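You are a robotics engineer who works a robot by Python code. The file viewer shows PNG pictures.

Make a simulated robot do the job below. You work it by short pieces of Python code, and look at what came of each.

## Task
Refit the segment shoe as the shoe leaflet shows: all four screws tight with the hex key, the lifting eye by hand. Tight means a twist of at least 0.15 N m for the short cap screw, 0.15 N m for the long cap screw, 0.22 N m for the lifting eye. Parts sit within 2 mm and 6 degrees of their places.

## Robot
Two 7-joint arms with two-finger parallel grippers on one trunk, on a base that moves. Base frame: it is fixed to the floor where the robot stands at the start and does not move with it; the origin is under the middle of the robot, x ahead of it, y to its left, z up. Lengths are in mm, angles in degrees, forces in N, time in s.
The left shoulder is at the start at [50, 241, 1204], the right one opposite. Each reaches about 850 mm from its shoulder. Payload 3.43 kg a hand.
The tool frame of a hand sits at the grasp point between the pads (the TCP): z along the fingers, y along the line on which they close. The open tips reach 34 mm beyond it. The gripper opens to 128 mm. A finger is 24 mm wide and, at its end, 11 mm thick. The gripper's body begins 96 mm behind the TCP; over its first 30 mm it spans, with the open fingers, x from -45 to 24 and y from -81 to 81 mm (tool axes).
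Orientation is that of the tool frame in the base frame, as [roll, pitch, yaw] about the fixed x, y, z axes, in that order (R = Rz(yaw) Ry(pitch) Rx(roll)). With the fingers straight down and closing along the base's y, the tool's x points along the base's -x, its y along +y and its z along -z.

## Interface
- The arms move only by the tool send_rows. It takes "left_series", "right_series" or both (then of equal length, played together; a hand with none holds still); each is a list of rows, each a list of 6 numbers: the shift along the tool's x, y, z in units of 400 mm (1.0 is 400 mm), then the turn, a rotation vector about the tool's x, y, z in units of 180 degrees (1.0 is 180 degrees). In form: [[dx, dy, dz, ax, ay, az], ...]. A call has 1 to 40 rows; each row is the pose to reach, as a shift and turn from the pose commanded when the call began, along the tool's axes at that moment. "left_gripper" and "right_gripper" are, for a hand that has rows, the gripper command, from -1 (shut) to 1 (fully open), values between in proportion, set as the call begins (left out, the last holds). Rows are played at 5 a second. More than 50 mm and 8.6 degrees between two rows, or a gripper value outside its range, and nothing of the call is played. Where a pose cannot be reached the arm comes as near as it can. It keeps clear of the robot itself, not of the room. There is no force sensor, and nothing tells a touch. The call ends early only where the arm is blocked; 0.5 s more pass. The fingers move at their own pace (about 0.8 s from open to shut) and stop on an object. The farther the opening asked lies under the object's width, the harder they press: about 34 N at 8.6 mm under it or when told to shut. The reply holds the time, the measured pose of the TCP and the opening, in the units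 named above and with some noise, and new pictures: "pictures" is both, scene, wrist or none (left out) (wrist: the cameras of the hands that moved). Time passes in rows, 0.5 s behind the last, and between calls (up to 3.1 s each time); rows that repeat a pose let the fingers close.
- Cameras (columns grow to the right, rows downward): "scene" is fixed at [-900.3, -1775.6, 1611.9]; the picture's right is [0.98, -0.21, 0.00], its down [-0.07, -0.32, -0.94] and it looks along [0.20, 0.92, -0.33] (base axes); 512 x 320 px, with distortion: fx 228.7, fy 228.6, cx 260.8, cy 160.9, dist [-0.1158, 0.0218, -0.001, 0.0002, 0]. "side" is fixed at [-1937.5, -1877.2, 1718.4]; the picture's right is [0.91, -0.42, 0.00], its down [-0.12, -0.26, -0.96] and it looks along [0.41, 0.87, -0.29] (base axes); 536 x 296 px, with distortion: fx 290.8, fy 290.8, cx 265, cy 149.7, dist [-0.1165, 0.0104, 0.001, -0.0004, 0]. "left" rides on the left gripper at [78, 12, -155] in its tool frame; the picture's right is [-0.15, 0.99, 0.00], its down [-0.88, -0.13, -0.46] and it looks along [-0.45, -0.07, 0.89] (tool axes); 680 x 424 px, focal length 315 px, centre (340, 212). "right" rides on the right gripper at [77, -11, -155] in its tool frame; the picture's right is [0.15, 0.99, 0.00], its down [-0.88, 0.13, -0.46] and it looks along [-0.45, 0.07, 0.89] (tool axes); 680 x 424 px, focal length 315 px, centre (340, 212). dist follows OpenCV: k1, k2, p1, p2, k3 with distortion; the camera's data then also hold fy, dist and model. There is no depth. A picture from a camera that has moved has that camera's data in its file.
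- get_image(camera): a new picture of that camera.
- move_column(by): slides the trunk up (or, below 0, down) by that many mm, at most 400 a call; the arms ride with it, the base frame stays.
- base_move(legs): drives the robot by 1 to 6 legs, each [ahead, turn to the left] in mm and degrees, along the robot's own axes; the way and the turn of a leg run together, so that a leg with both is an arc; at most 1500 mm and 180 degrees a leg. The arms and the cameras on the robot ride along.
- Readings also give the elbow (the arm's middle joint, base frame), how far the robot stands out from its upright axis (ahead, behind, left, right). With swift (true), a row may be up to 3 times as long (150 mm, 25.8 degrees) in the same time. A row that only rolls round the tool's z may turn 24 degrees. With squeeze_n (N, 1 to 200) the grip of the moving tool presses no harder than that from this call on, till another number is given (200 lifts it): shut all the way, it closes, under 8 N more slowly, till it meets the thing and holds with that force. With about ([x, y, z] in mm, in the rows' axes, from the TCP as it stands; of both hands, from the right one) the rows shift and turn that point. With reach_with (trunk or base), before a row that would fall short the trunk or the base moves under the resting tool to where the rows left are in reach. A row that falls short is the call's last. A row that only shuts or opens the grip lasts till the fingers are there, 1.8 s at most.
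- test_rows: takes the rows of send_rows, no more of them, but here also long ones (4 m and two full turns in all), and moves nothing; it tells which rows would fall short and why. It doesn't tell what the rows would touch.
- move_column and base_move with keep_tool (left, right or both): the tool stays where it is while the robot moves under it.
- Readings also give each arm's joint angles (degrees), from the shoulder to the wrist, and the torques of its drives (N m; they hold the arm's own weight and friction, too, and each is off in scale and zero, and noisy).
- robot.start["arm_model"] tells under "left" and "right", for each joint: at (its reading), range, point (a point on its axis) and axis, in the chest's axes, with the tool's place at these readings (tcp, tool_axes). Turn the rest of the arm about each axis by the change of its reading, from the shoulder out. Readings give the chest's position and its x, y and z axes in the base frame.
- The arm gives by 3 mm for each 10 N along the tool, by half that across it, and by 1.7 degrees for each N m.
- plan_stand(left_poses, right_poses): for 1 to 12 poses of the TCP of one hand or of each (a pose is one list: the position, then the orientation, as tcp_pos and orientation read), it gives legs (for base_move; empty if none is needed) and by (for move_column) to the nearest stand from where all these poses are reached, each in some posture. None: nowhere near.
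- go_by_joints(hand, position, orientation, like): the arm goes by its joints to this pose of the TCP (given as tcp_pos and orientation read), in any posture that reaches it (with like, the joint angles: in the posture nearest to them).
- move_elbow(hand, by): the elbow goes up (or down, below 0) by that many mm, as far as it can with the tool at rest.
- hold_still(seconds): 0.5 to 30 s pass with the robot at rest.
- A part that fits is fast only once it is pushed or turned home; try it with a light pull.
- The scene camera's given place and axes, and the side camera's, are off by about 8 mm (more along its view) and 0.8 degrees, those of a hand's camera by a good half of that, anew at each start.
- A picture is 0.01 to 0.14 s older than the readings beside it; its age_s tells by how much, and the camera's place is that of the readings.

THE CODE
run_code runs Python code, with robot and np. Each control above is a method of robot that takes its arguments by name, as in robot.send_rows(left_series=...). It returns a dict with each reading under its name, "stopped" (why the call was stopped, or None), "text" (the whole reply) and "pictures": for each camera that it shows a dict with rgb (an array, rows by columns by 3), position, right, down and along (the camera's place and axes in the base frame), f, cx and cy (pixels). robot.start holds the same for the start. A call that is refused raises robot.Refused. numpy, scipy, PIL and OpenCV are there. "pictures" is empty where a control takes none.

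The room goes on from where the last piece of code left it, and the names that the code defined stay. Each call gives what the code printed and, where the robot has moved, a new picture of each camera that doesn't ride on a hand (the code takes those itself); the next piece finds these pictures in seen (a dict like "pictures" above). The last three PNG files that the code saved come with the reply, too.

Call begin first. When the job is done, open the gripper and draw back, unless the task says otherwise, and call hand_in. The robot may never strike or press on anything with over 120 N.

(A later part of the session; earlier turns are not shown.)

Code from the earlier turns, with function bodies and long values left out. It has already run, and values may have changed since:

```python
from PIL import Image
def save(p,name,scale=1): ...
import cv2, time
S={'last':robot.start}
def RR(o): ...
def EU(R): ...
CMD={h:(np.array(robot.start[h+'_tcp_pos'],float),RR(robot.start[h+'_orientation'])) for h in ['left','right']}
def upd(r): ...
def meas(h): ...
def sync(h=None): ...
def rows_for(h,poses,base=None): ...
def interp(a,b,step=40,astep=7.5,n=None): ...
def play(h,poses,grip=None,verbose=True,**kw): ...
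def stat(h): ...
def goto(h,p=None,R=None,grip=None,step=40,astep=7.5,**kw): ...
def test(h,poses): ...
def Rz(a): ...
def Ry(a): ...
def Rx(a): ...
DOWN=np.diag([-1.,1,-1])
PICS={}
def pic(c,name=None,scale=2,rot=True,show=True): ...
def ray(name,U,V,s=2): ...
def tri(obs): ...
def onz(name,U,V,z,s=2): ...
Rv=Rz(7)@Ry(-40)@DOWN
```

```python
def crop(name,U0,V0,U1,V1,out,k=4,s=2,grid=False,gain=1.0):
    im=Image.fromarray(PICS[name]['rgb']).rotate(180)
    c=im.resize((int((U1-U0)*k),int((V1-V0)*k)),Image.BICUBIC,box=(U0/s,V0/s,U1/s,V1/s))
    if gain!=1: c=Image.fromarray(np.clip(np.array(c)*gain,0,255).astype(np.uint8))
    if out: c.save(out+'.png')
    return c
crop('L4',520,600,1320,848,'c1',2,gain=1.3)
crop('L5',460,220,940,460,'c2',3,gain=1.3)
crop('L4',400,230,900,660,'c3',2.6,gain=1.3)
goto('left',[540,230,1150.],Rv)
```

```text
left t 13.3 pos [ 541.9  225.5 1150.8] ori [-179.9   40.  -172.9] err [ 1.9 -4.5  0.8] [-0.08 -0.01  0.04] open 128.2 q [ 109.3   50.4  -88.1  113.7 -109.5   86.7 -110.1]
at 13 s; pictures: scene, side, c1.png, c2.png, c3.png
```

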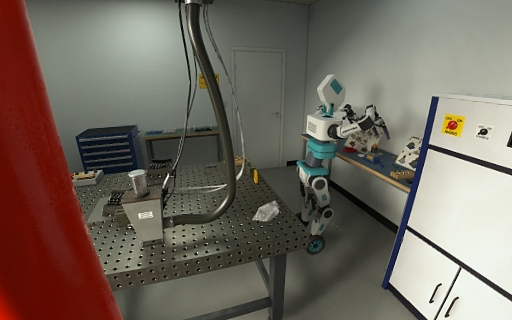

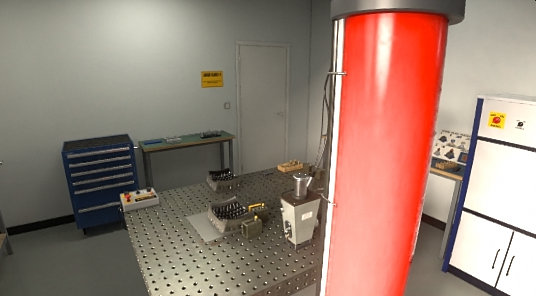

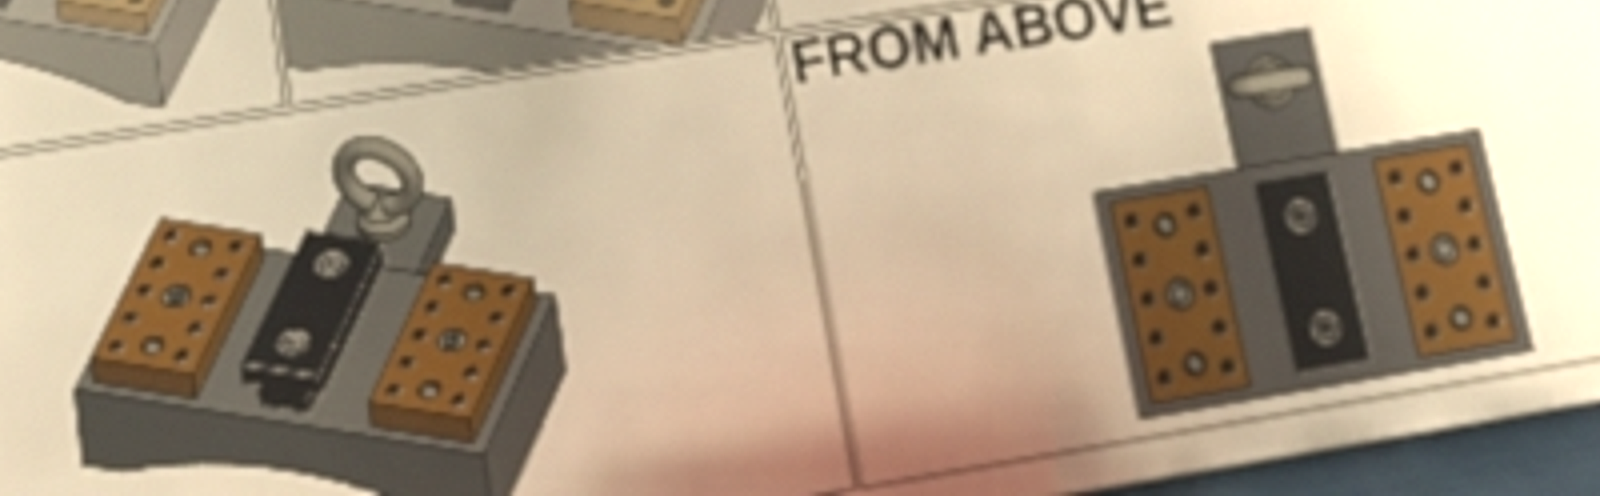

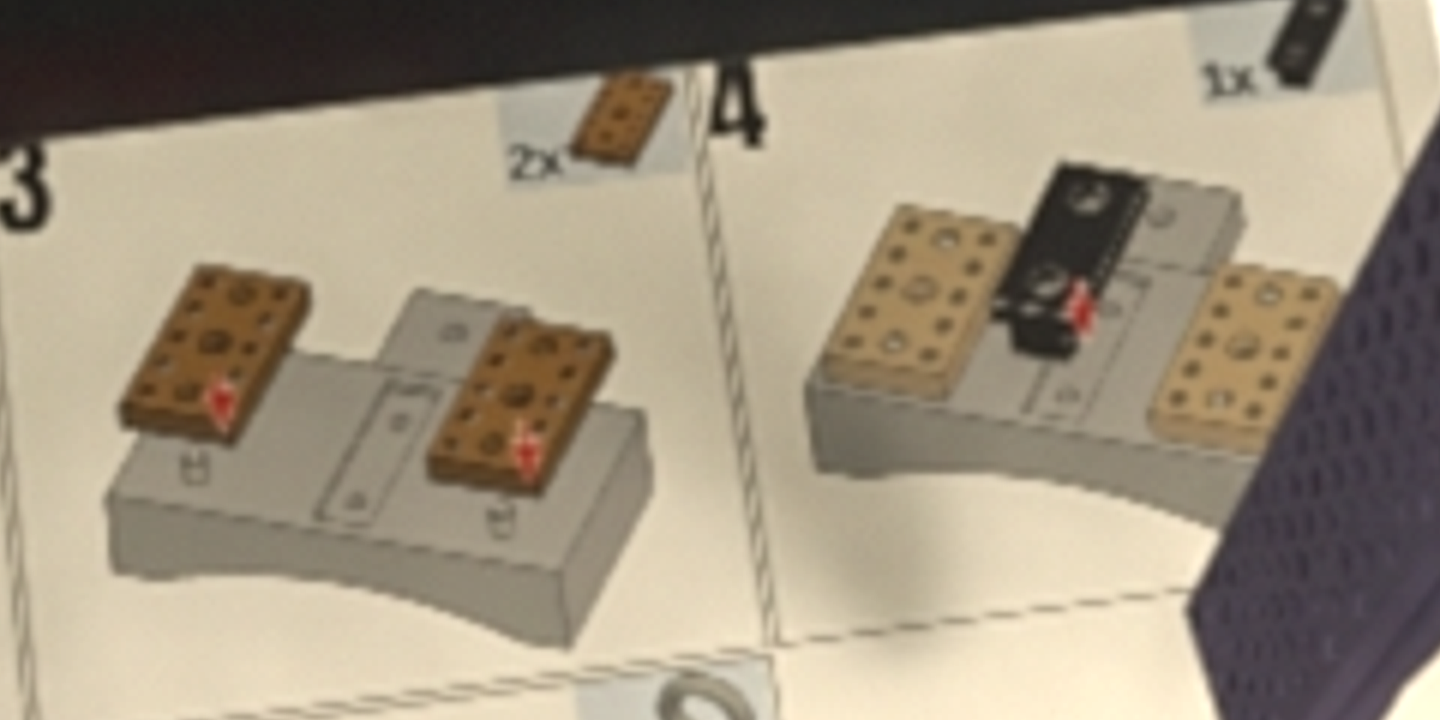

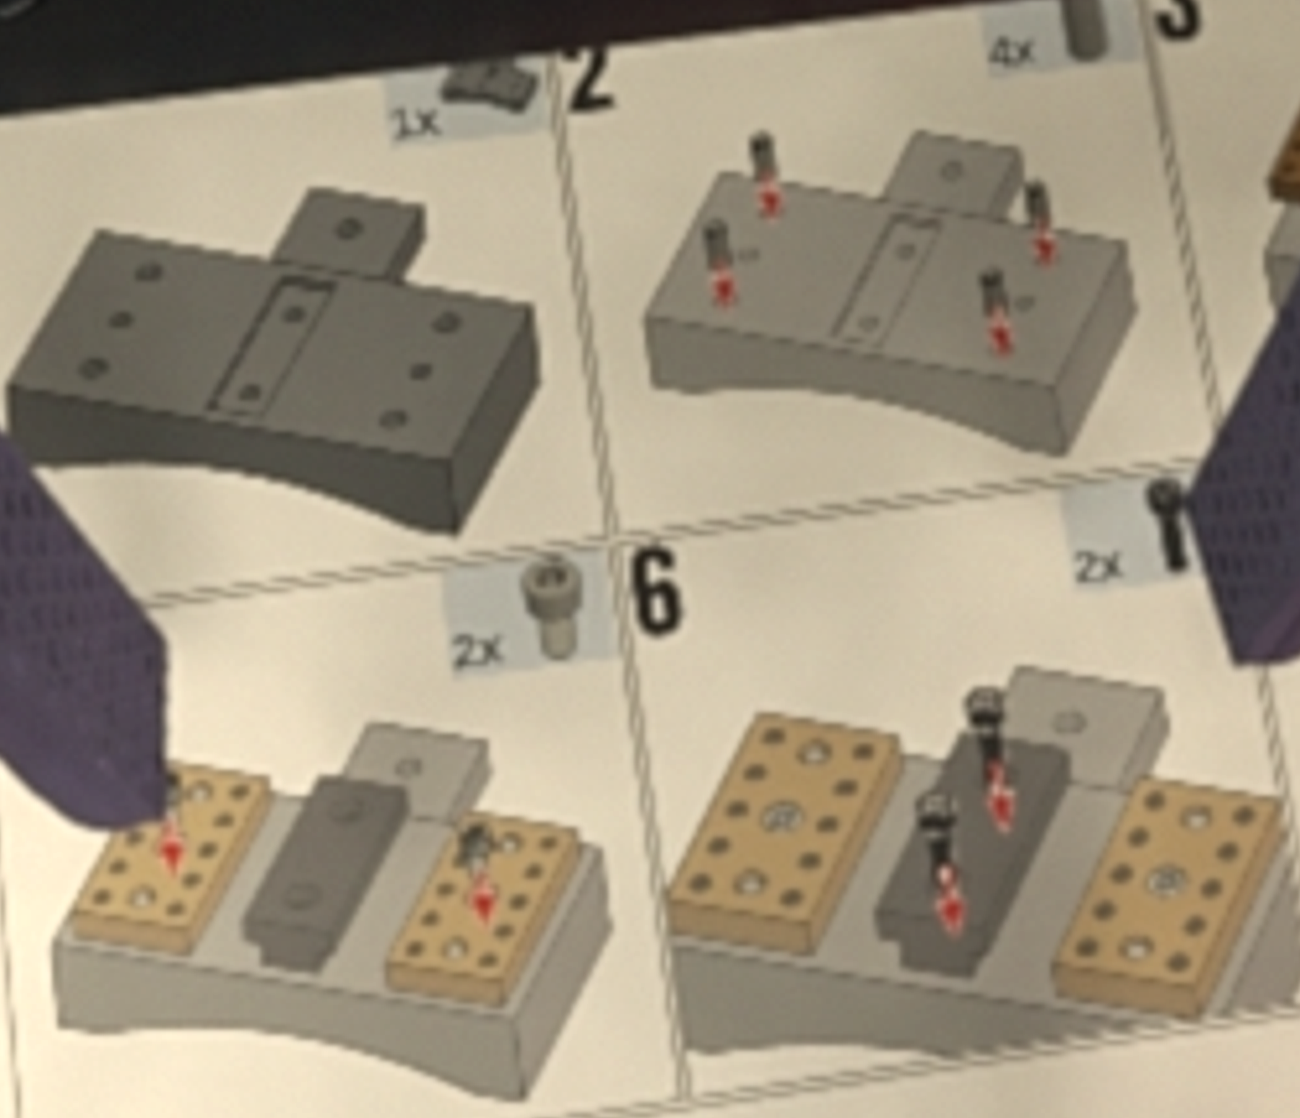

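```python
t0=time.time()
for i in range(8):
    r=upd(robot.hold_still(seconds=0.5))
    print(r['t'],r['left_tcp_pos'],r['left_orientation'],r['right_tcp_pos'],r['robot x, y, heading'],r['chest position'],r['left_joint angles'])
print(time.time()-t0)
print(r['text'])
p=seen['scene']
print({k:v for k,v in p.items() if k!='rgb'})
def sray(p,u,v):
    K=np.array([[p['f'],0,p['cx']],[0,p.get('fy',p['f']),p['cy']],[0,0,1]])
    n=cv2.undistortPoints(np.array([[[u,v]]],float),K,np.array(p['dist'],float))[0,0]
    d=np.array(p['along'])+n[0]*np.array(p['right'])+n[1]*np.array(p['down'])
    return np.array(p['position']),d/np.linalg.norm(d)
def sonz(p,u,v,z):
    o,d=sray(p,u,v);return o+d*(z-o[2])/d[2]
for z in (800,850,900):
    print(z,sonz(p,311,237,z),sonz(p,247,160,z))
print('floor leg',sonz(p,275,319,0), 'wheel',sonz(p,315,254,0),'cab',sonz(p,384,289,0))
Image.fromarray(p['rgb'][60:320,200:460]).resize((1040,1040),Image.LANCZOS).save('sc.png')
```

```text
13.8 [542.1, 225.5, 1150.8] [180.0, 40.0, -173.0] [401.0, -300.0, 1198.9] [1.3, -0.6, -0.1] [-0.2, -0.2, 1201.2] [109.4, 50.2, -88.1, 113.6, -109.4, 86.8, -110.2]
14.3 [542.2, 225.4, 1150.8] [180.0, 40.0, -173.0] [400.9, -300.0, 1198.9] [1.3, -0.6, -0.1] [-0.3, -0.2, 1201.2] [109.4, 50.2, -88.1, 113.5, -109.4, 86.8, -110.2]
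14.8 [542.1, 225.4, 1150.8] [180.0, 40.0, -173.0] [400.9, -300.0, 1198.9] [1.3, -0.6, -0.1] [-0.3, -0.2, 1201.2] [109.4, 50.2, -88.1, 113.5, -109.4, 86.8, -110.2]
15.3 [542.1, 225.4, 1150.8] [180.0, 40.0, -173.0] [400.9, -300.0, 1198.9] [1.3, -0.6, -0.1] [-0.3, -0.2, 1201.2] [109.4, 50.2, -88.1, 113.5, -109.4, 86.8, -110.2]
15.8 [542.1, 225.4, 1150.8] [180.0, 40.0, -173.0] [400.9, -300.0, 1198.9] [1.3, -0.6, -0.1] [-0.3, -0.2, 1201.2] [109.4, 50.2, -88.1, 113.5, -109.4, 86.8, -110.2]
16.3 [542.1, 225.4, 1150.8] [180.0, 40.0, -173.0] [400.9, -300.0, 1198.9] [1.3, -0.6, -0.1] [-0.3, -0.2, 1201.2] [109.4, 50.2, -88.1, 113.5, -109.4, 86.8, -110.2]
16.8 [542.1, 225.4, 1150.8] [180.0, 40.0, -173.0] [400.9, -300.0, 1198.9] [1.3, -0.6, -0.1] [-0.3, -0.2, 1201.2] [109.4, 50.2, -88.1, 113.5, -109.4, 86.8, -110.2]
17.3 [542.1, 225.4, 1150.8] [180.0, 40.0, -173.0] [400.9, -300.0, 1198.9] [1.3, -0.6, -0.1] [-0.3, -0.2, 1201.2] [109.4, 50.2, -88.1, 113.5, -109.4, 86.8, -110.2]
3.789937734603882
t: 17.3
left_tcp_pos: [542.1, 225.4, 1150.8]
left_orientation: [180.0, 40.0, -173.0]
left_opening: 128.2
left_joint angles: [109.4, 50.2, -88.1, 113.5, -109.4, 86.8, -110.2]
left_joint torques: [13.09, -1.78, 6.56, -1.08, -0.74, -0.28, -0.16]
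left_elbow: [252.2, 464.9, 1272.5]
right_tcp_pos: [400.9, -300.0, 1198.9]
right_orientation: [-179.6, 34.8, -179.7]
right_opening: 128.0
right_joint angles: [-2.1, 113.3, 37.6, 130.0, -76.9, 77.2, -127.5]
right_joint torques: [6.38, 6.23, 5.95, -4.61, -0.35, -0.24, 0.21]
right_elbow: [71.7, -520.2, 1332.4]
trunk travel left (down, up): [-375.0, 26.0]
robot x, y, heading: [1.3, -0.6, -0.1]
stands out: [582.0, 280.0, 527.0, 592.0]
chest position: [-0.3, -0.2, 1201.2]
chest axes: [[1.0, 0.0, 0.0], [0.0, 1.0, 0.0], [0.0, 0.0, 1.0]]
{'position': array([ -900.3, -1775.6,  1611.9]), 'right': array([ 0.98, -0.21,  0.  ]), 'down': array([-0.07, -0.32, -0.94]), 'along': array([ 0.2 ,  0.92, -0.33]), 'f': 228.7, 'cx': 260.8, 'cy': 160.9, 'fy': 228.6, 'dist': array([-0.12,  0.02, -0.  ,  0.  ,  0.  ]), 'model': 'radial', 'age_s': 0.092}
800 [-405.25 -823.    800.  ] [-542.96  548.3   800.  ]
850 [-435.74 -881.67  850.  ] [-564.96  405.18  850.  ]
900 [-466.23 -940.33  900.  ] [-586.97  262.07  900.  ]
floor leg [-562.37 -720.66    0.  ] wheel [  11.68 -145.05    0.  ] cab [ 398.96 -698.56    0.  ]
at 17 s; pictures: scene, side, sc.png
```

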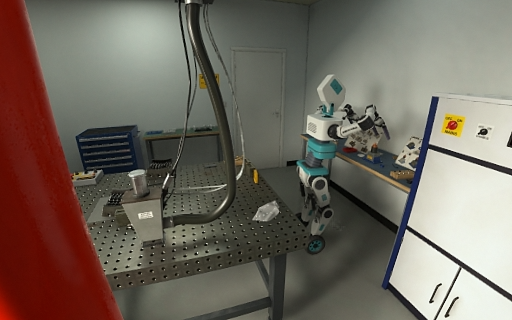

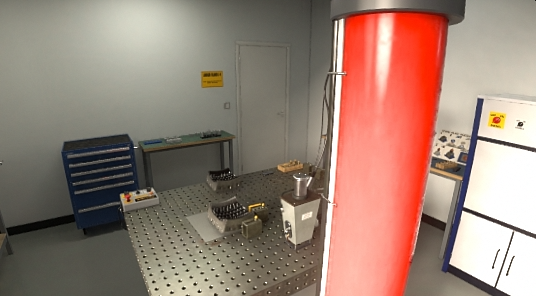

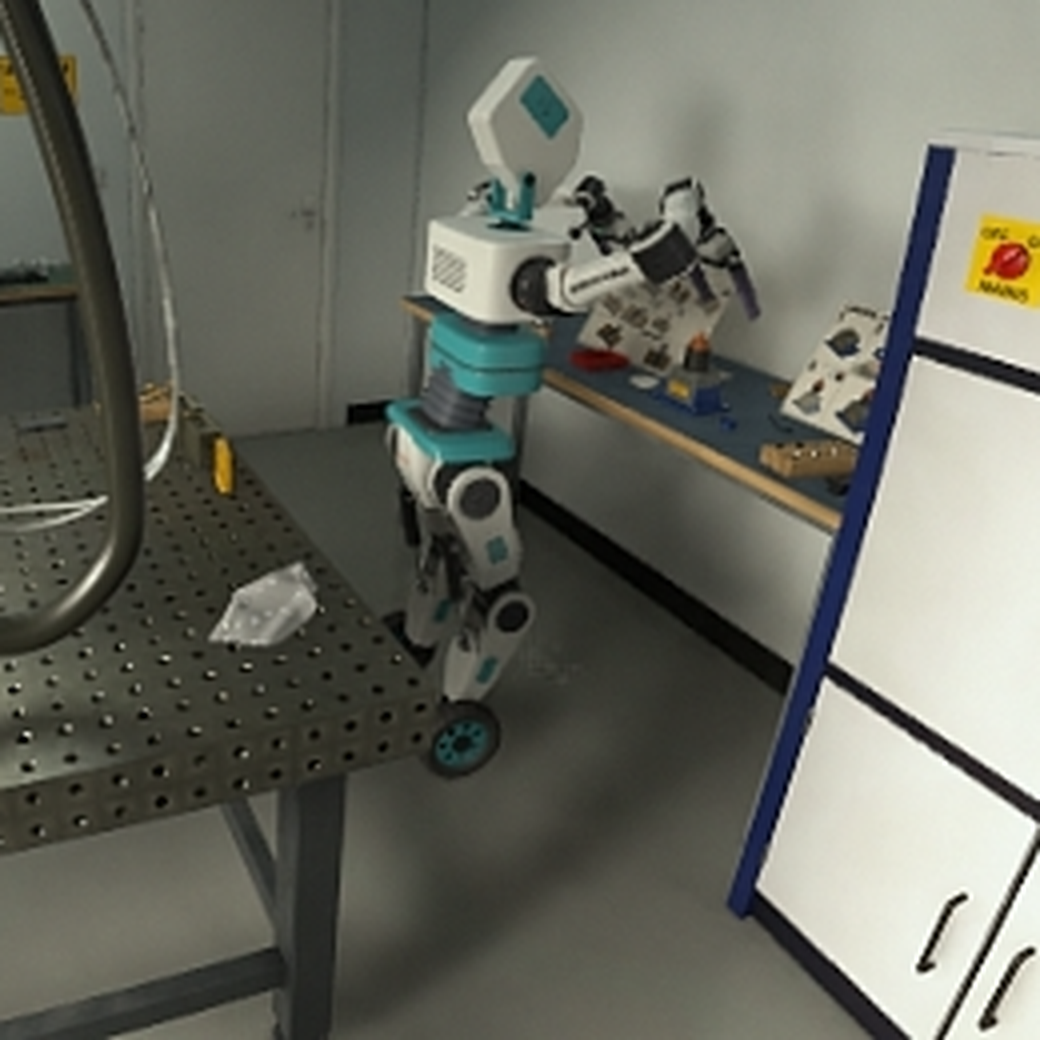

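```python
goto('left')
play('left',[CMD['left']]*5)
p0=CMD['left'][0].copy()
for d in [(0,5,0),(0,0,0),(0,1,0),(0,2,0),(0,0,0),(0,50,0),(0,0,0),(-50,0,0),(0,0,0),(0,0,30),(0,0,0)]:
    goto('left',p0+d,step=10,verbose=False); e1=meas('left')[0]-CMD['left'][0]
    upd(robot.hold_still(seconds=0.5)); print(d,e1,meas('left')[0]-CMD['left'][0],S['last']['chest position'])
```

```text
left t 17.6 pos [ 542.1  225.4 1150.8] ori [ 180.   40. -173.] err [ 2.1 -4.6  0.8] [0. 0. 0.] open 128.2 q [ 109.4   50.2  -88.1  113.5 -109.4   86.8 -110.2]
left t 18.7 pos [ 542.1  225.4 1150.8] ori [ 180.   40. -173.] err [ 2.1 -4.6  0.8] [0. 0. 0.] open 128.2 q [ 109.4   50.2  -88.1  113.5 -109.4   86.8 -110.2]
(0, 5, 0) [ 1.  -3.6  1.4] [ 1.  -3.6  1.3] [-0.3, -0.2, 1201.2]
(0, 0, 0) [-0.3 -1.2  1.6] [-0.5 -1.4  1.8] [-0.3, -0.2, 1201.2]
(0, 1, 0) [-0.1 -1.8  2.5] [-0.1 -1.7  2.4] [-0.3, -0.2, 1201.2]
(0, 2, 0) [0.  0.2 0.5] [0.2 0.3 0.5] [-0.3, -0.2, 1201.2]
(0, 0, 0) [1.1 0.5 0.9] [1.2 0.6 0.7] [-0.8, -0.5, 1204.7]
(0, 50, 0) [-0.2 -0.8  0.4] [-0.1 -1.1  0.4] [-0.8, -0.5, 1204.7]
(0, 0, 0) [ 0.  -1.5  0.4] [ 0.1 -1.2  0.2] [-0.8, -0.5, 1204.7]
(-50, 0, 0) [ 0.9  0.6 -0.7] [ 1.2  0.5 -0.9] [0.6, 0.8, 1202.8]
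(0, 0, 0) [ 0.9 -0.5 -1.5] [ 0.5 -0.7 -1.3] [0.6, 0.8, 1202.8]
(0, 0, 30) [-0.2  0.1  0.1] [-0.1  0.1 -0.2] [0.6, 0.8, 1202.8]
(0, 0, 0) [ 0.1  1.  -1.3] [ 0.3  1.1 -1. ] [0.6, 0.8, 1202.8]
at 35 s; pictures: scene, side
```

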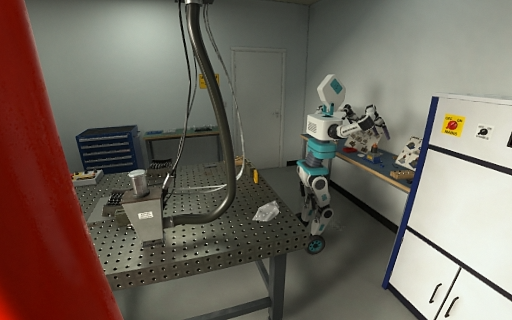

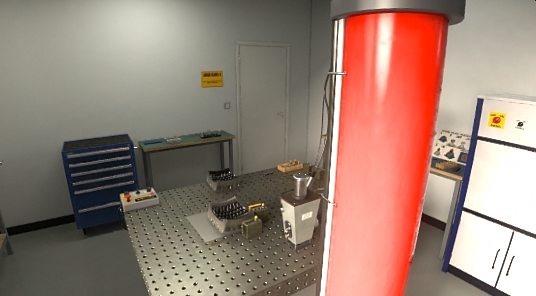

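```python
PICS['l0']=dict(position=np.array([363.3,32.6,1304.4]),right=np.array([.146,.9893,-.0002]),down=np.array([.8807,-.1299,.4555]),along=np.array([.4506,-.0668,-.8902]),f=314.9,cx=340,cy=212)
PICS['r0']=dict(position=np.array([252.7,-397.7,1337.6]),right=np.array([-.148,.989,-.0003]),down=np.array([.8804,.1319,.4554]),along=np.array([.4505,.0671,-.8903]),f=314.9,cx=340,cy=212)
for n,U,V in [('l0',0,368),('l0',1260,2),('r0',472,362),('r0',1360,385),('r0',505,135),('r0',0,225)]:
    print(onz(n,1360-U,848-V,855))
print('cab floor',onz('r0',1360-505,848-140,0))
tp=(np.array([560,-400,1010.]),Ry(-5)@DOWN)
print(test('right',interp(CMD['right'],tp)))
goto('right',*tp)
pic('right','R2');
```

```text
[ 466.97 -509.97  855.  ]
[361.4  382.66 855.  ]
[ 465.71 -538.35  855.  ]
[376.75 194.12 855.  ]
[ 291.17 -515.47  855.  ]
[ 407.73 -884.29  855.  ]
cab floor [ 368.22 -723.91    0.  ]
every row is in reach
right t 36.6 pos [ 557.8 -399.1 1006.9] ori [180.    4.9 180. ] err [-2.2  0.9 -3.1] [ 0.   0.1 -0. ] open 128.0 q [ -56.2  136.2   37.    72.8  -58.7   68.1 -166.9]
at 37 s; pictures: scene, side, R2.png
```

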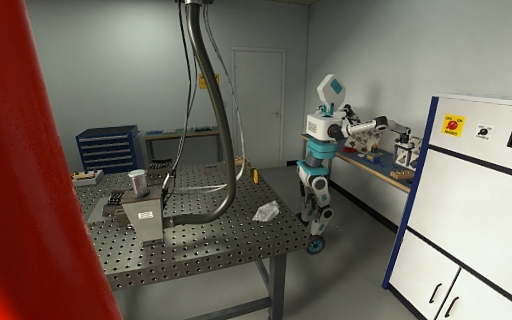

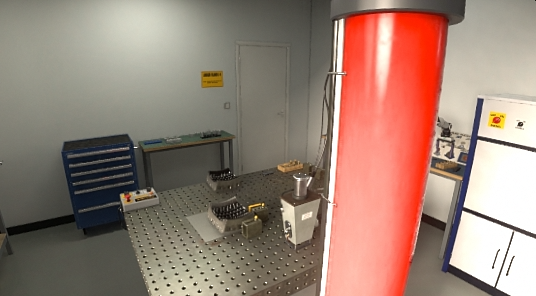

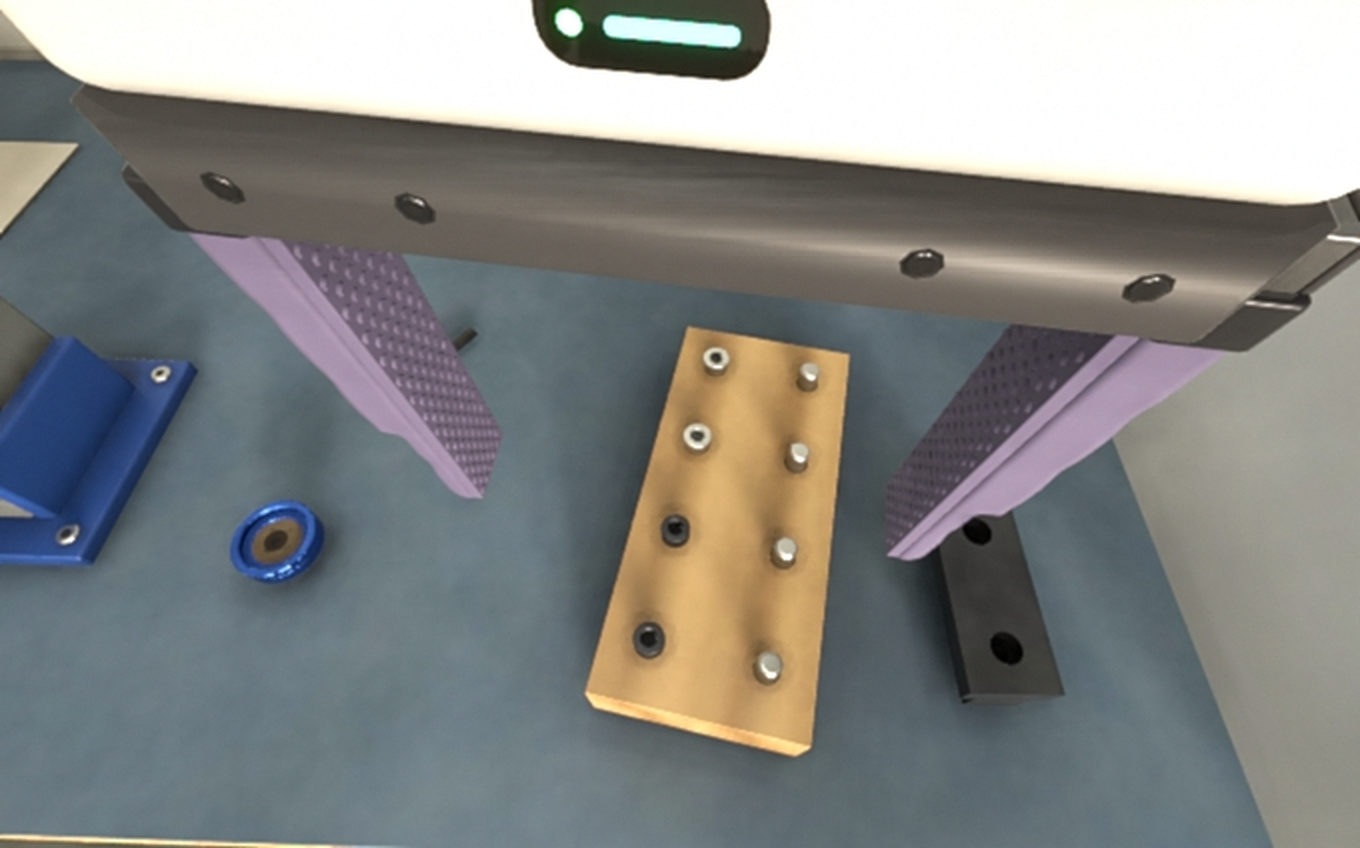

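```python
EX=[]
p0=CMD['right'][0].copy()
seq=[(0,0,0),(0,0,0),(1,0,0),(2,0,0),(3,0,0),(3,1,0),(3,2,0),(3,0,0),(0,0,0),(-0.5,0,0),(-1,0,0),(-1,0,-3),(-1,0,-6),(0,0,0),(-10,0,0),(0,0,0),(0,10,0),(0,0,0),(0,0,20),(0,0,0)]
for d in seq:
    goto('right',p0+d,step=10,verbose=False)
    upd(robot.hold_still(seconds=0.5))
    p=pic('right'); EX.append((np.array(d),p,S['last']))
def gray(p): return cv2.cvtColor(np.ascontiguousarray(p['rgb'][::-1,::-1]),cv2.COLOR_RGB2GRAY)
PICS['e0']=EX[0][1]
feats=[(716,359,905),(697,436,905),(676,528,905),(648,637,905),(808,371,908),(798,451,908),(785,548,908),(768,664,908),(275,540,865),(160,374,865),(68,534,865),(1006,648,875),(586,693,895),(810,748,895)]
P3=np.array([onz('e0',*f) for f in feats]);uv=np.array([[f[0]/2-.5,f[1]/2-.5] for f in feats],np.float32)
def projp(p,X,dpos=np.zeros(3)):
    D=np.atleast_2d(X)-(np.array(p['position'])+dpos)
    z=D@p['along']
    return np.c_[680-(p['cx']+p['f']*(D@p['right'])/z),424-(p['cy']+p['f']*(D@p['down'])/z)]
from scipy.optimize import least_squares
for d,p,r in EX:
    init=(projp(p,P3)-.5).astype(np.float32)
    q,st,_=cv2.calcOpticalFlowPyrLK(gray(EX[0][1]),gray(p),uv,init.copy(),winSize=(15,15),maxLevel=1,flags=cv2.OPTFLOW_USE_INITIAL_FLOW)
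    pp=dict(EX[0][1])
    s=least_squares(lambda x:(projp(pp,P3,x)-.5-q).ravel(),np.zeros(3))
    s2=least_squares(lambda x:(projp(p,P3,x)-.5-q).ravel(),np.zeros(3))
    print(d,'read',np.array(r['right_tcp_pos'])-EX[0][2]['right_tcp_pos'],r['right_orientation'],'cam',p['position']-pp['position'],'img',s.x,round(np.std(s.fun),2),'resid',s2.x,round(np.std(s2.fun),2))
```

```text
[0 0 0] read [0. 0. 0.] [-179.9, 5.0, 179.9] cam [0. 0. 0.] img [-0.01  0.01 -0.04] 0.01 resid [-0.01  0.01 -0.04] 0.01
[0 0 0] read [ 0.   0.  -0.1] [-179.9, 5.0, 179.9] cam [ 0.   0.  -0.1] img [-0.   -0.01 -0.11] 0.06 resid [0.02 0.01 0.02] 0.06
[1 0 0] read [ 2.3 -0.5  1.3] [-179.9, 5.0, 179.9] cam [ 2.4 -0.6  2.2] img [ 1.53 -0.45  1.45] 0.1 resid [-0.6  -0.32 -0.95] 0.16
[2 0 0] read [ 2.9 -1.3  1.4] [-179.9, 5.0, 179.9] cam [ 3.7 -0.5  1.6] img [ 3.03 -0.91  1.51] 0.26 resid [ 0.11 -0.39  0.28] 0.3
[3 0 0] read [ 3.3 -2.2 -0.2] [-179.9, 5.0, 179.9] cam [ 5.  -0.2  1.9] img [ 4.03 -1.06  1.46] 0.14 resid [-0.76 -1.1  -0.48] 0.19
[3 1 0] read [ 3.5 -0.5  1.1] [-179.9, 5.0, 179.9] cam [ 4.7 -0.2  0.7] img [ 4.2  -0.03  1.48] 0.19 resid [-0.42  0.31  0.91] 0.21
[3 2 0] read [5.  0.5 2.1] [-179.9, 5.0, 179.9] cam [4.7 0.7 2.8] img [4.31 0.94 2.97] 0.21 resid [-0.42  0.33  0.28] 0.24
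[3 0 0] read [ 5.3 -1.7  2.5] [-179.9, 5.0, 179.9] cam [ 5.3 -2.2  3.1] img [ 4.74 -1.42  2.81] 0.17 resid [-0.4   0.34 -0.44] 0.23
[0 0 0] read [ 1.7 -3.2  2.7] [-179.9, 5.0, 179.9] cam [ 3.2 -2.7  2.6] img [ 2.04 -2.44  2.93] 0.12 resid [-0.61 -0.16  0.32] 0.17
[-0.5  0.   0. ] read [ 1.7 -3.1  2.8] [-179.9, 5.0, 179.9] cam [ 3.3 -2.6  2.7] img [ 2.04 -2.35  2.97] 0.12 resid [-0.69 -0.18  0.24] 0.18
[-1  0  0] read [ 1.4 -2.3  2.7] [-179.9, 5.0, 179.9] cam [ 0.6 -3.6  1.9] img [ 1.11 -2.2   3.02] 0.23 resid [1.15 0.97 1.12] 0.32
[-1  0 -3] read [ 1.3 -2.5  0.6] [-179.9, 5.0, 179.9] cam [ 1.3 -1.1  0.9] img [ 1.25 -1.2   1.02] 0.11 resid [-0.15 -0.27 -0.01] 0.15
[-1  0 -6] read [ 1.2 -0.9 -2.4] [-179.9, 5.0, 179.9] cam [ 2.4 -0.7 -2.2] img [ 1.23 -1.27 -2.05] 0.15 resid [-0.47 -0.81  0.33] 0.21
[0 0 0] read [ 2.4 -2.7  4.2] [-179.9, 5.0, 179.9] cam [ 2.7 -2.4  3.5] img [ 2.29 -1.99  3.46] 0.22 resid [-0.26  0.07 -0.18] 0.23
[-10   0   0] read [-7.8 -0.3  2.6] [-180.0, 5.1, 179.8] cam [-8.  -0.9  3.3] img [-8.1  -0.83  3.25] 0.19 resid [ 0.28 -0.48 -0.26] 0.21
[0 0 0] read [ 1.3 -1.2  2.6] [-180.0, 5.0, 179.8] cam [ 2.3 -1.4  2.8] img [ 1.63 -1.57  3.19] 0.13 resid [-0.34 -0.41  0.41] 0.15
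[ 0 10  0] read [1.4 8.4 2.8] [-180.0, 5.0, 179.8] cam [1.9 8.5 3.9] img [1.11 8.51 3.19] 0.2 resid [-0.54  0.13 -0.49] 0.24
[0 0 0] read [-0.2 -2.5  2.2] [-180.0, 5.0, 179.8] cam [-0.3 -1.9  3.2] img [ 0.33 -2.03  2.81] 0.16 resid [ 0.74 -0.16 -0.34] 0.16
[ 0  0 20] read [ 1.2 -2.8 23.6] [-180.0, 5.0, 179.8] cam [ 0.8 -3.4 22.8] img [ 0.08 -2.84 22.68] 0.29 resid [-0.37  0.49  0.06] 0.37
[0 0 0] read [-0.6 -3.   1.1] [-180.0, 5.0, 179.8] cam [ 0.4 -2.4  2.8] img [-0.27 -2.01  1.75] 0.09 resid [-0.19  0.05 -1.02] 0.23
at 58 s; pictures: scene, side
```

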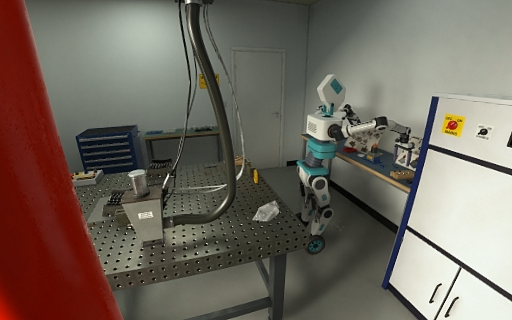

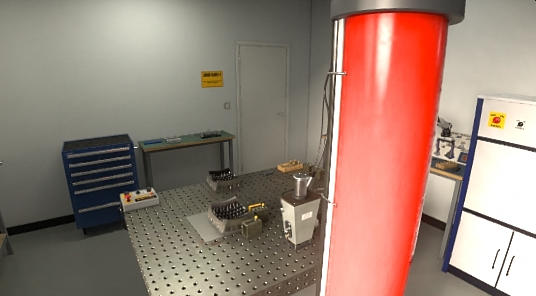

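```python
p=seen['scene']
def sony(p,u,v,y):
    o,d=sray(p,u,v);return o+d*(y-o[1])/d[1]
for nm,U,V,y in [('waist front',545,355,-130),('hip front',515,445,-170),('knee',535,610,-170),('wheel c',462,742,-180),('chest back',428,260,130),('chest front',570,250,-170)]:
    print(nm,sony(p,200+U/4,60+V/4,y))
goto('right',[480,-330,1120],DOWN)
for tilt in (0,20,35):
    R=Ry(-tilt)@DOWN
    try:
        r=robot.plan_stand(right_poses=[[903,-54,885]+list(EU(R))]); print(tilt,r['text'])
    except Exception as e: print(e)
```

```text
waist front [ 110.55 -130.   1080.63]
hip front [  38.53 -170.    899.15]
knee [ 139.33 -170.    480.87]
wheel c [ -13.83 -180.    140.63]
chest back [ -54.15  130.   1239.66]
chest front [ 117.7  -170.   1309.13]
right t 59.0 pos [ 477.5 -329.1 1118.4] ori [-179.6    0.3  179.9] err [-2.5  0.9 -1.6] [-0.4 -0.3 -0.1] open 128.0 q [ -39.6  134.1   43.1   89.5  -57.9   85.1 -151.8]
0 legs: [[225.0, 0.0], [0.0, 30.0]]
by: 0.0
20 legs: [[225.0, 0.0], [0.0, 30.0]]
by: 0.0
35 legs: [[225.0, 0.0], [0.0, 15.0]]
by: 0.0
at 59 s; pictures: scene, side
```

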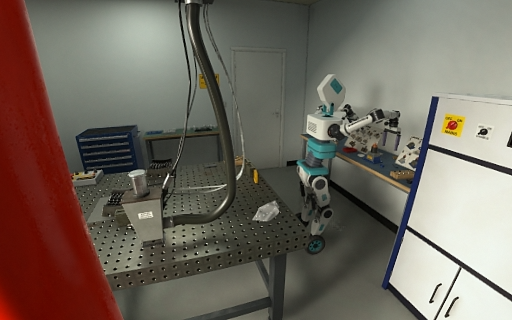

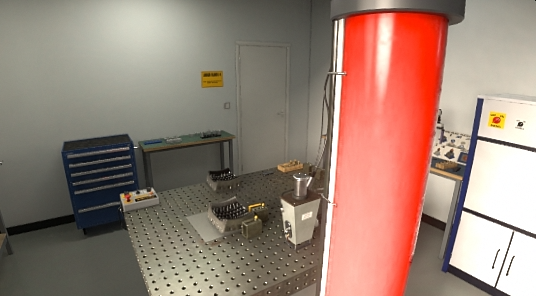

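```python
def drive(legs,**kw):
    a=S['last']['robot x, y, heading']; m0={h:meas(h) for h in CMD}
    r=upd(robot.base_move(legs=legs,**kw))
    if r['stopped']: print('STOPPED',r['stopped'])
    r2=upd(robot.hold_still(seconds=1.0))
    b=r2['robot x, y, heading']
    Q=Rz(b[2]-a[2])
    for h in CMD:
        p,R=CMD[h]
        CMD[h]=(Q@(p-np.array([a[0],a[1],0]))+np.array([b[0],b[1],0]),Q@R)
    print('robot',b,'stands',r2['stands out'],'chest',r2['chest position'])
    for h in CMD: stat(h)
    return r
def column(by,**kw):
    z0=S['last']['chest position'][2]
    r=upd(robot.move_column(by=by,**kw))
    if r['stopped']: print('STOPPED',r['stopped'])
    if 'keep_tool' not in kw:
        for h in CMD: CMD[h]=(CMD[h][0]+[0,0,by],CMD[h][1])
    print(r['chest position'],r['trunk travel left (down, up)'])
    for h in CMD: stat(h)
goto('left',[360,260,1150],DOWN)
goto('right',[400,-330,1120],DOWN)
r=drive([[130,0]])
print(r['text'])
```

```text
left t 60.8 pos [ 360.   260.  1149.6] ori [ 180.     0.3 -179.9] err [ 0.   0.  -0.4] [ 0.  -0.3  0.1] open 128.2 q [ 114.6   59.3  -83.2  115.8  -65.8  108.9 -118.6]
right t 61.7 pos [ 402.5 -330.  1117.9] ori [-179.8    0.   179.9] err [ 2.5  0.  -2.1] [-0.2  0.  -0.1] open 128.0 q [ -28.1  123.7   39.4  107.8  -60.3   87.1 -143.7]
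robot [132.4, 2.0, 0.1] stands [451.0, 280.0, 561.0, 565.0] chest [128.0, -0.4, 1205.5]
left t 64.2 pos [ 488.1  260.1 1150.7] ori [ 179.9    0.  -179.9] err [-2.09 -3.75  0.7 ] [ 0.1  0.  -0.1] open 128.2 q [ 114.6   59.1  -83.3  115.5  -65.7  109.  -118.7]
right t 64.2 pos [ 530.3 -330.2 1117. ] ori [-179.8   -0.2 -179.9] err [-1.95 -4.19 -3.  ] [-0.2  0.2 -0.1] open 128.0 q [ -28.2  123.9   39.5  107.5  -60.1   87.4 -143.9]
t: 63.2
left_tcp_pos: [488.1, 260.1, 1150.3]
left_orientation: [179.9, 0.0, -179.9]
left_opening: 128.2
left_joint angles: [114.6, 59.1, -83.3, 115.5, -65.7, 109.0, -118.7]
left_joint torques: [11.01, -2.63, 5.7, -1.7, -0.08, 0.04, -0.17]
left_elbow: [338.6, 498.6, 1281.9]
right_tcp_pos: [530.2, -330.2, 1116.6]
right_orientation: [-179.8, -0.3, -179.9]
right_opening: 128.0
right_joint angles: [-28.2, 123.9, 39.5, 107.5, -60.1, 87.4, -143.8]
right_joint torques: [9.86, 5.36, 6.85, -3.83, 0.22, 0.15, 0.18]
right_elbow: [277.1, -494.4, 1361.2]
trunk travel left (down, up): [-377.0, 24.0]
robot x, y, heading: [131.9, 2.0, 0.1]
stands out: [451.0, 280.0, 561.0, 565.0]
chest position: [128.1, -0.4, 1205.5]
chest axes: [[1.0, 0.0018, -0.0007], [-0.0018, 1.0, 0.0], [0.0007, 0.0, 1.0]]
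at 64 s; pictures: scene, side
```

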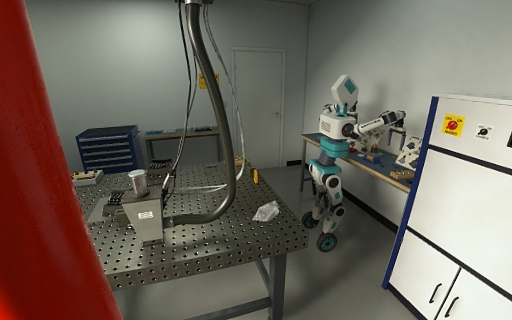

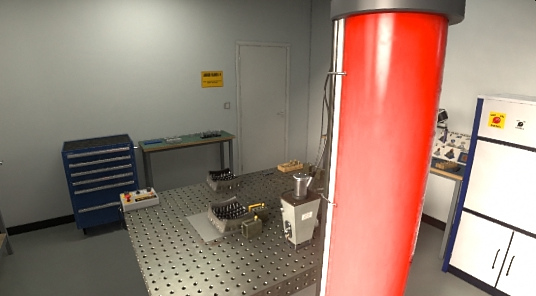

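```python
def drive(legs,**kw):
    a=S['last']['robot x, y, heading']; m0={h:meas(h) for h in CMD}
    r=upd(robot.base_move(legs=legs,**kw))
    if r['stopped']: print('STOPPED',r['stopped'])
    r2=upd(robot.hold_still(seconds=1.0))
    b=r2['robot x, y, heading']
    Q=Rz(b[2]-a[2])
    for h in CMD:
        p,R=CMD[h]
        if kw.get('keep_tool') in (h,'both'): continue
        CMD[h]=(meas(h)[0]+Q@(p-m0[h][0]),Q@R)
    print('robot',b,'stands',r2['stands out'],'chest',r2['chest position'])
    for h in CMD: stat(h)
    return r
CMD['left']=(np.array([488.1,260.1,1150]),CMD['left'][1]);CMD['right']=(np.array([528,-330.2,1119.5]),CMD['right'][1])
def settle(t=0.5): return upd(robot.hold_still(seconds=t))
def TR(yaw,tilt=0,side=0): return Rz(yaw)@Ry(-tilt)@Rx(side)@DOWN
views=[([590,-420,990],TR(0)),([560,-400,1040],TR(0,20)),([600,-420,990],TR(-45)),([600,-420,990],TR(-90)),([600,-450,1030],TR(-90,-20)),([600,-420,990],TR(-135)),([600,-420,990],TR(-180)),([580,-400,1050],TR(-180,0,12)),([600,-420,990],TR(-225)),([600,-420,1000],TR(-270))]
allp=[];c=CMD['right']
for p,R in views:
    allp+=interp(c,(np.array(p,float),R),150,60);c=allp[-1]
print(len(allp),test('right',allp))
```

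```text
11 right hand would fall short: row 8, 9, 10, 11 (row 8: joint 1, 7 at its end (1 is at the shoulder); short by 1.0 mm and 165.0 degrees; another posture of the arm reaches the last pose; with reach_with the robot looks for a place from which the rows are in reach)
at 64 s; pictures: scene, side
```

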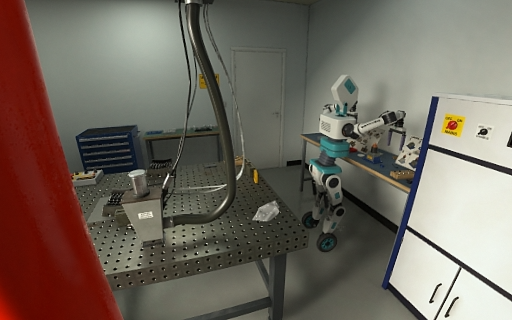

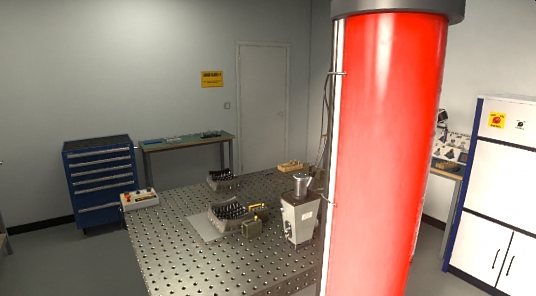

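```python
def safe(h,p=None,R=None,**kw):
    if p is None: p=CMD[h][0]
    if R is None: R=CMD[h][1]
    t=test(h,interp(CMD[h],(np.array(p,float),R),100,20))
    if 'every row' not in t:
        print('NOT MOVED:',t); return False
    r=goto(h,p,R,**kw)
    return not r['stopped']
def sheet(names,out,cols=2,k=1):
    W,H=int(680*k),int(424*k)
    im=Image.new('RGB',(W*cols,H*((len(names)+cols-1)//cols)))
    for i,n in enumerate(names):
        im.paste(Image.fromarray(PICS[n]['rgb']).rotate(180).resize((W,H),Image.LANCZOS),(W*(i%cols),H*(i//cols)))
    im.save(out+'.png')
names=[]
for i,(p,R) in enumerate(views):
    if not safe('right',p,R): break
    settle(); pic('right','A%d'%i,show=False); names.append('A%d'%i)
sheet(names[:6],'s1');sheet(names[6:],'s2')
```

```text
right t 65.8 pos [ 589.2 -420.5  990. ] ori [-179.8   -0.3 -179.9] err [-0.8 -0.5  0. ] [-0.2  0.3  0.1] open 128.0 q [ -46.5  121.6   32.9   92.3  -68.7   72.5 -160.4]
right t 67.6 pos [ 562.1 -400.3 1039.3] ori [-179.5   19.9 -179.9] err [ 2.1 -0.3 -0.7] [-0.47  0.1  -0.07] open 128.0 q [ -24.2   99.    30.1  118.8  -91.5   74.7 -145.5]
right t 70.0 pos [ 600.8 -419.8  989. ] ori [-179.9    0.   134.8] err [ 0.8  0.2 -1. ] [-0.07  0.07 -0.2 ] open 128.0 q [ -47.4  124.3   31.6   90.1  -66.3   70.6 -116.4]
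right t 72.0 pos [ 601.9 -418.7  988. ] ori [-179.7    0.2   89.6] err [ 1.9  1.3 -2. ] [-0.2  0.3 -0.4] open 128.0 q [-45.2 127.   26.6  89.7 -62.7  67.9 -72.7]
right t 73.6 pos [ 600.7 -451.6 1028.7] ori [-180.   -20.1   89.8] err [ 0.7 -1.6 -1.3] [ 0.1 -0.  -0.2] open 128.0 q [-47.6 118.1  33.   72.7 -46.1  80.2 -94.5]
right t 75.9 pos [ 600.7 -420.7  989.1] ori [179.9   0.5  45.1] err [ 0.7 -0.7 -0.9] [-0.42  0.28  0.1 ] open 128.0 q [-42.1 131.   19.8  90.  -57.7  64.3 -30.3]
right t 78.0 pos [ 602.5 -420.   988.6] ori [179.8   0.2  -0.4] err [ 2.5  0.  -1.4] [-0.2  0.2 -0.4] open 128.0 q [-40.1 136.1  12.7  89.8 -50.1  59.5  11.1]
right t 79.4 pos [ 581.8 -401.6 1050.1] ori [167.4   0.5  -0.3] err [ 1.8 -1.6  0.1] [-0.6  0.5 -0.3] open 128.0 q [-32.7 137.6  20.1  98.9 -63.6  71.8  27.5]
right t 81.9 pos [ 601.4 -419.1  989.7] ori [179.7   0.  -45.3] err [ 1.4  0.9 -0.3] [-0.21  0.21 -0.3 ] open 128.0 q [-42.1 131.5  19.3  89.7 -56.7  63.8  59.3]
right t 84.0 pos [ 600.9 -420.7  999.5] ori [179.7  -0.3 -90.4] err [ 0.9 -0.7 -0.5] [-0.3  0.3 -0.4] open 128.0 q [-39.3 134.8  14.8  89.7 -52.   62.3 102.2]
at 84 s; pictures: scene, side, s1.png, s2.png
```

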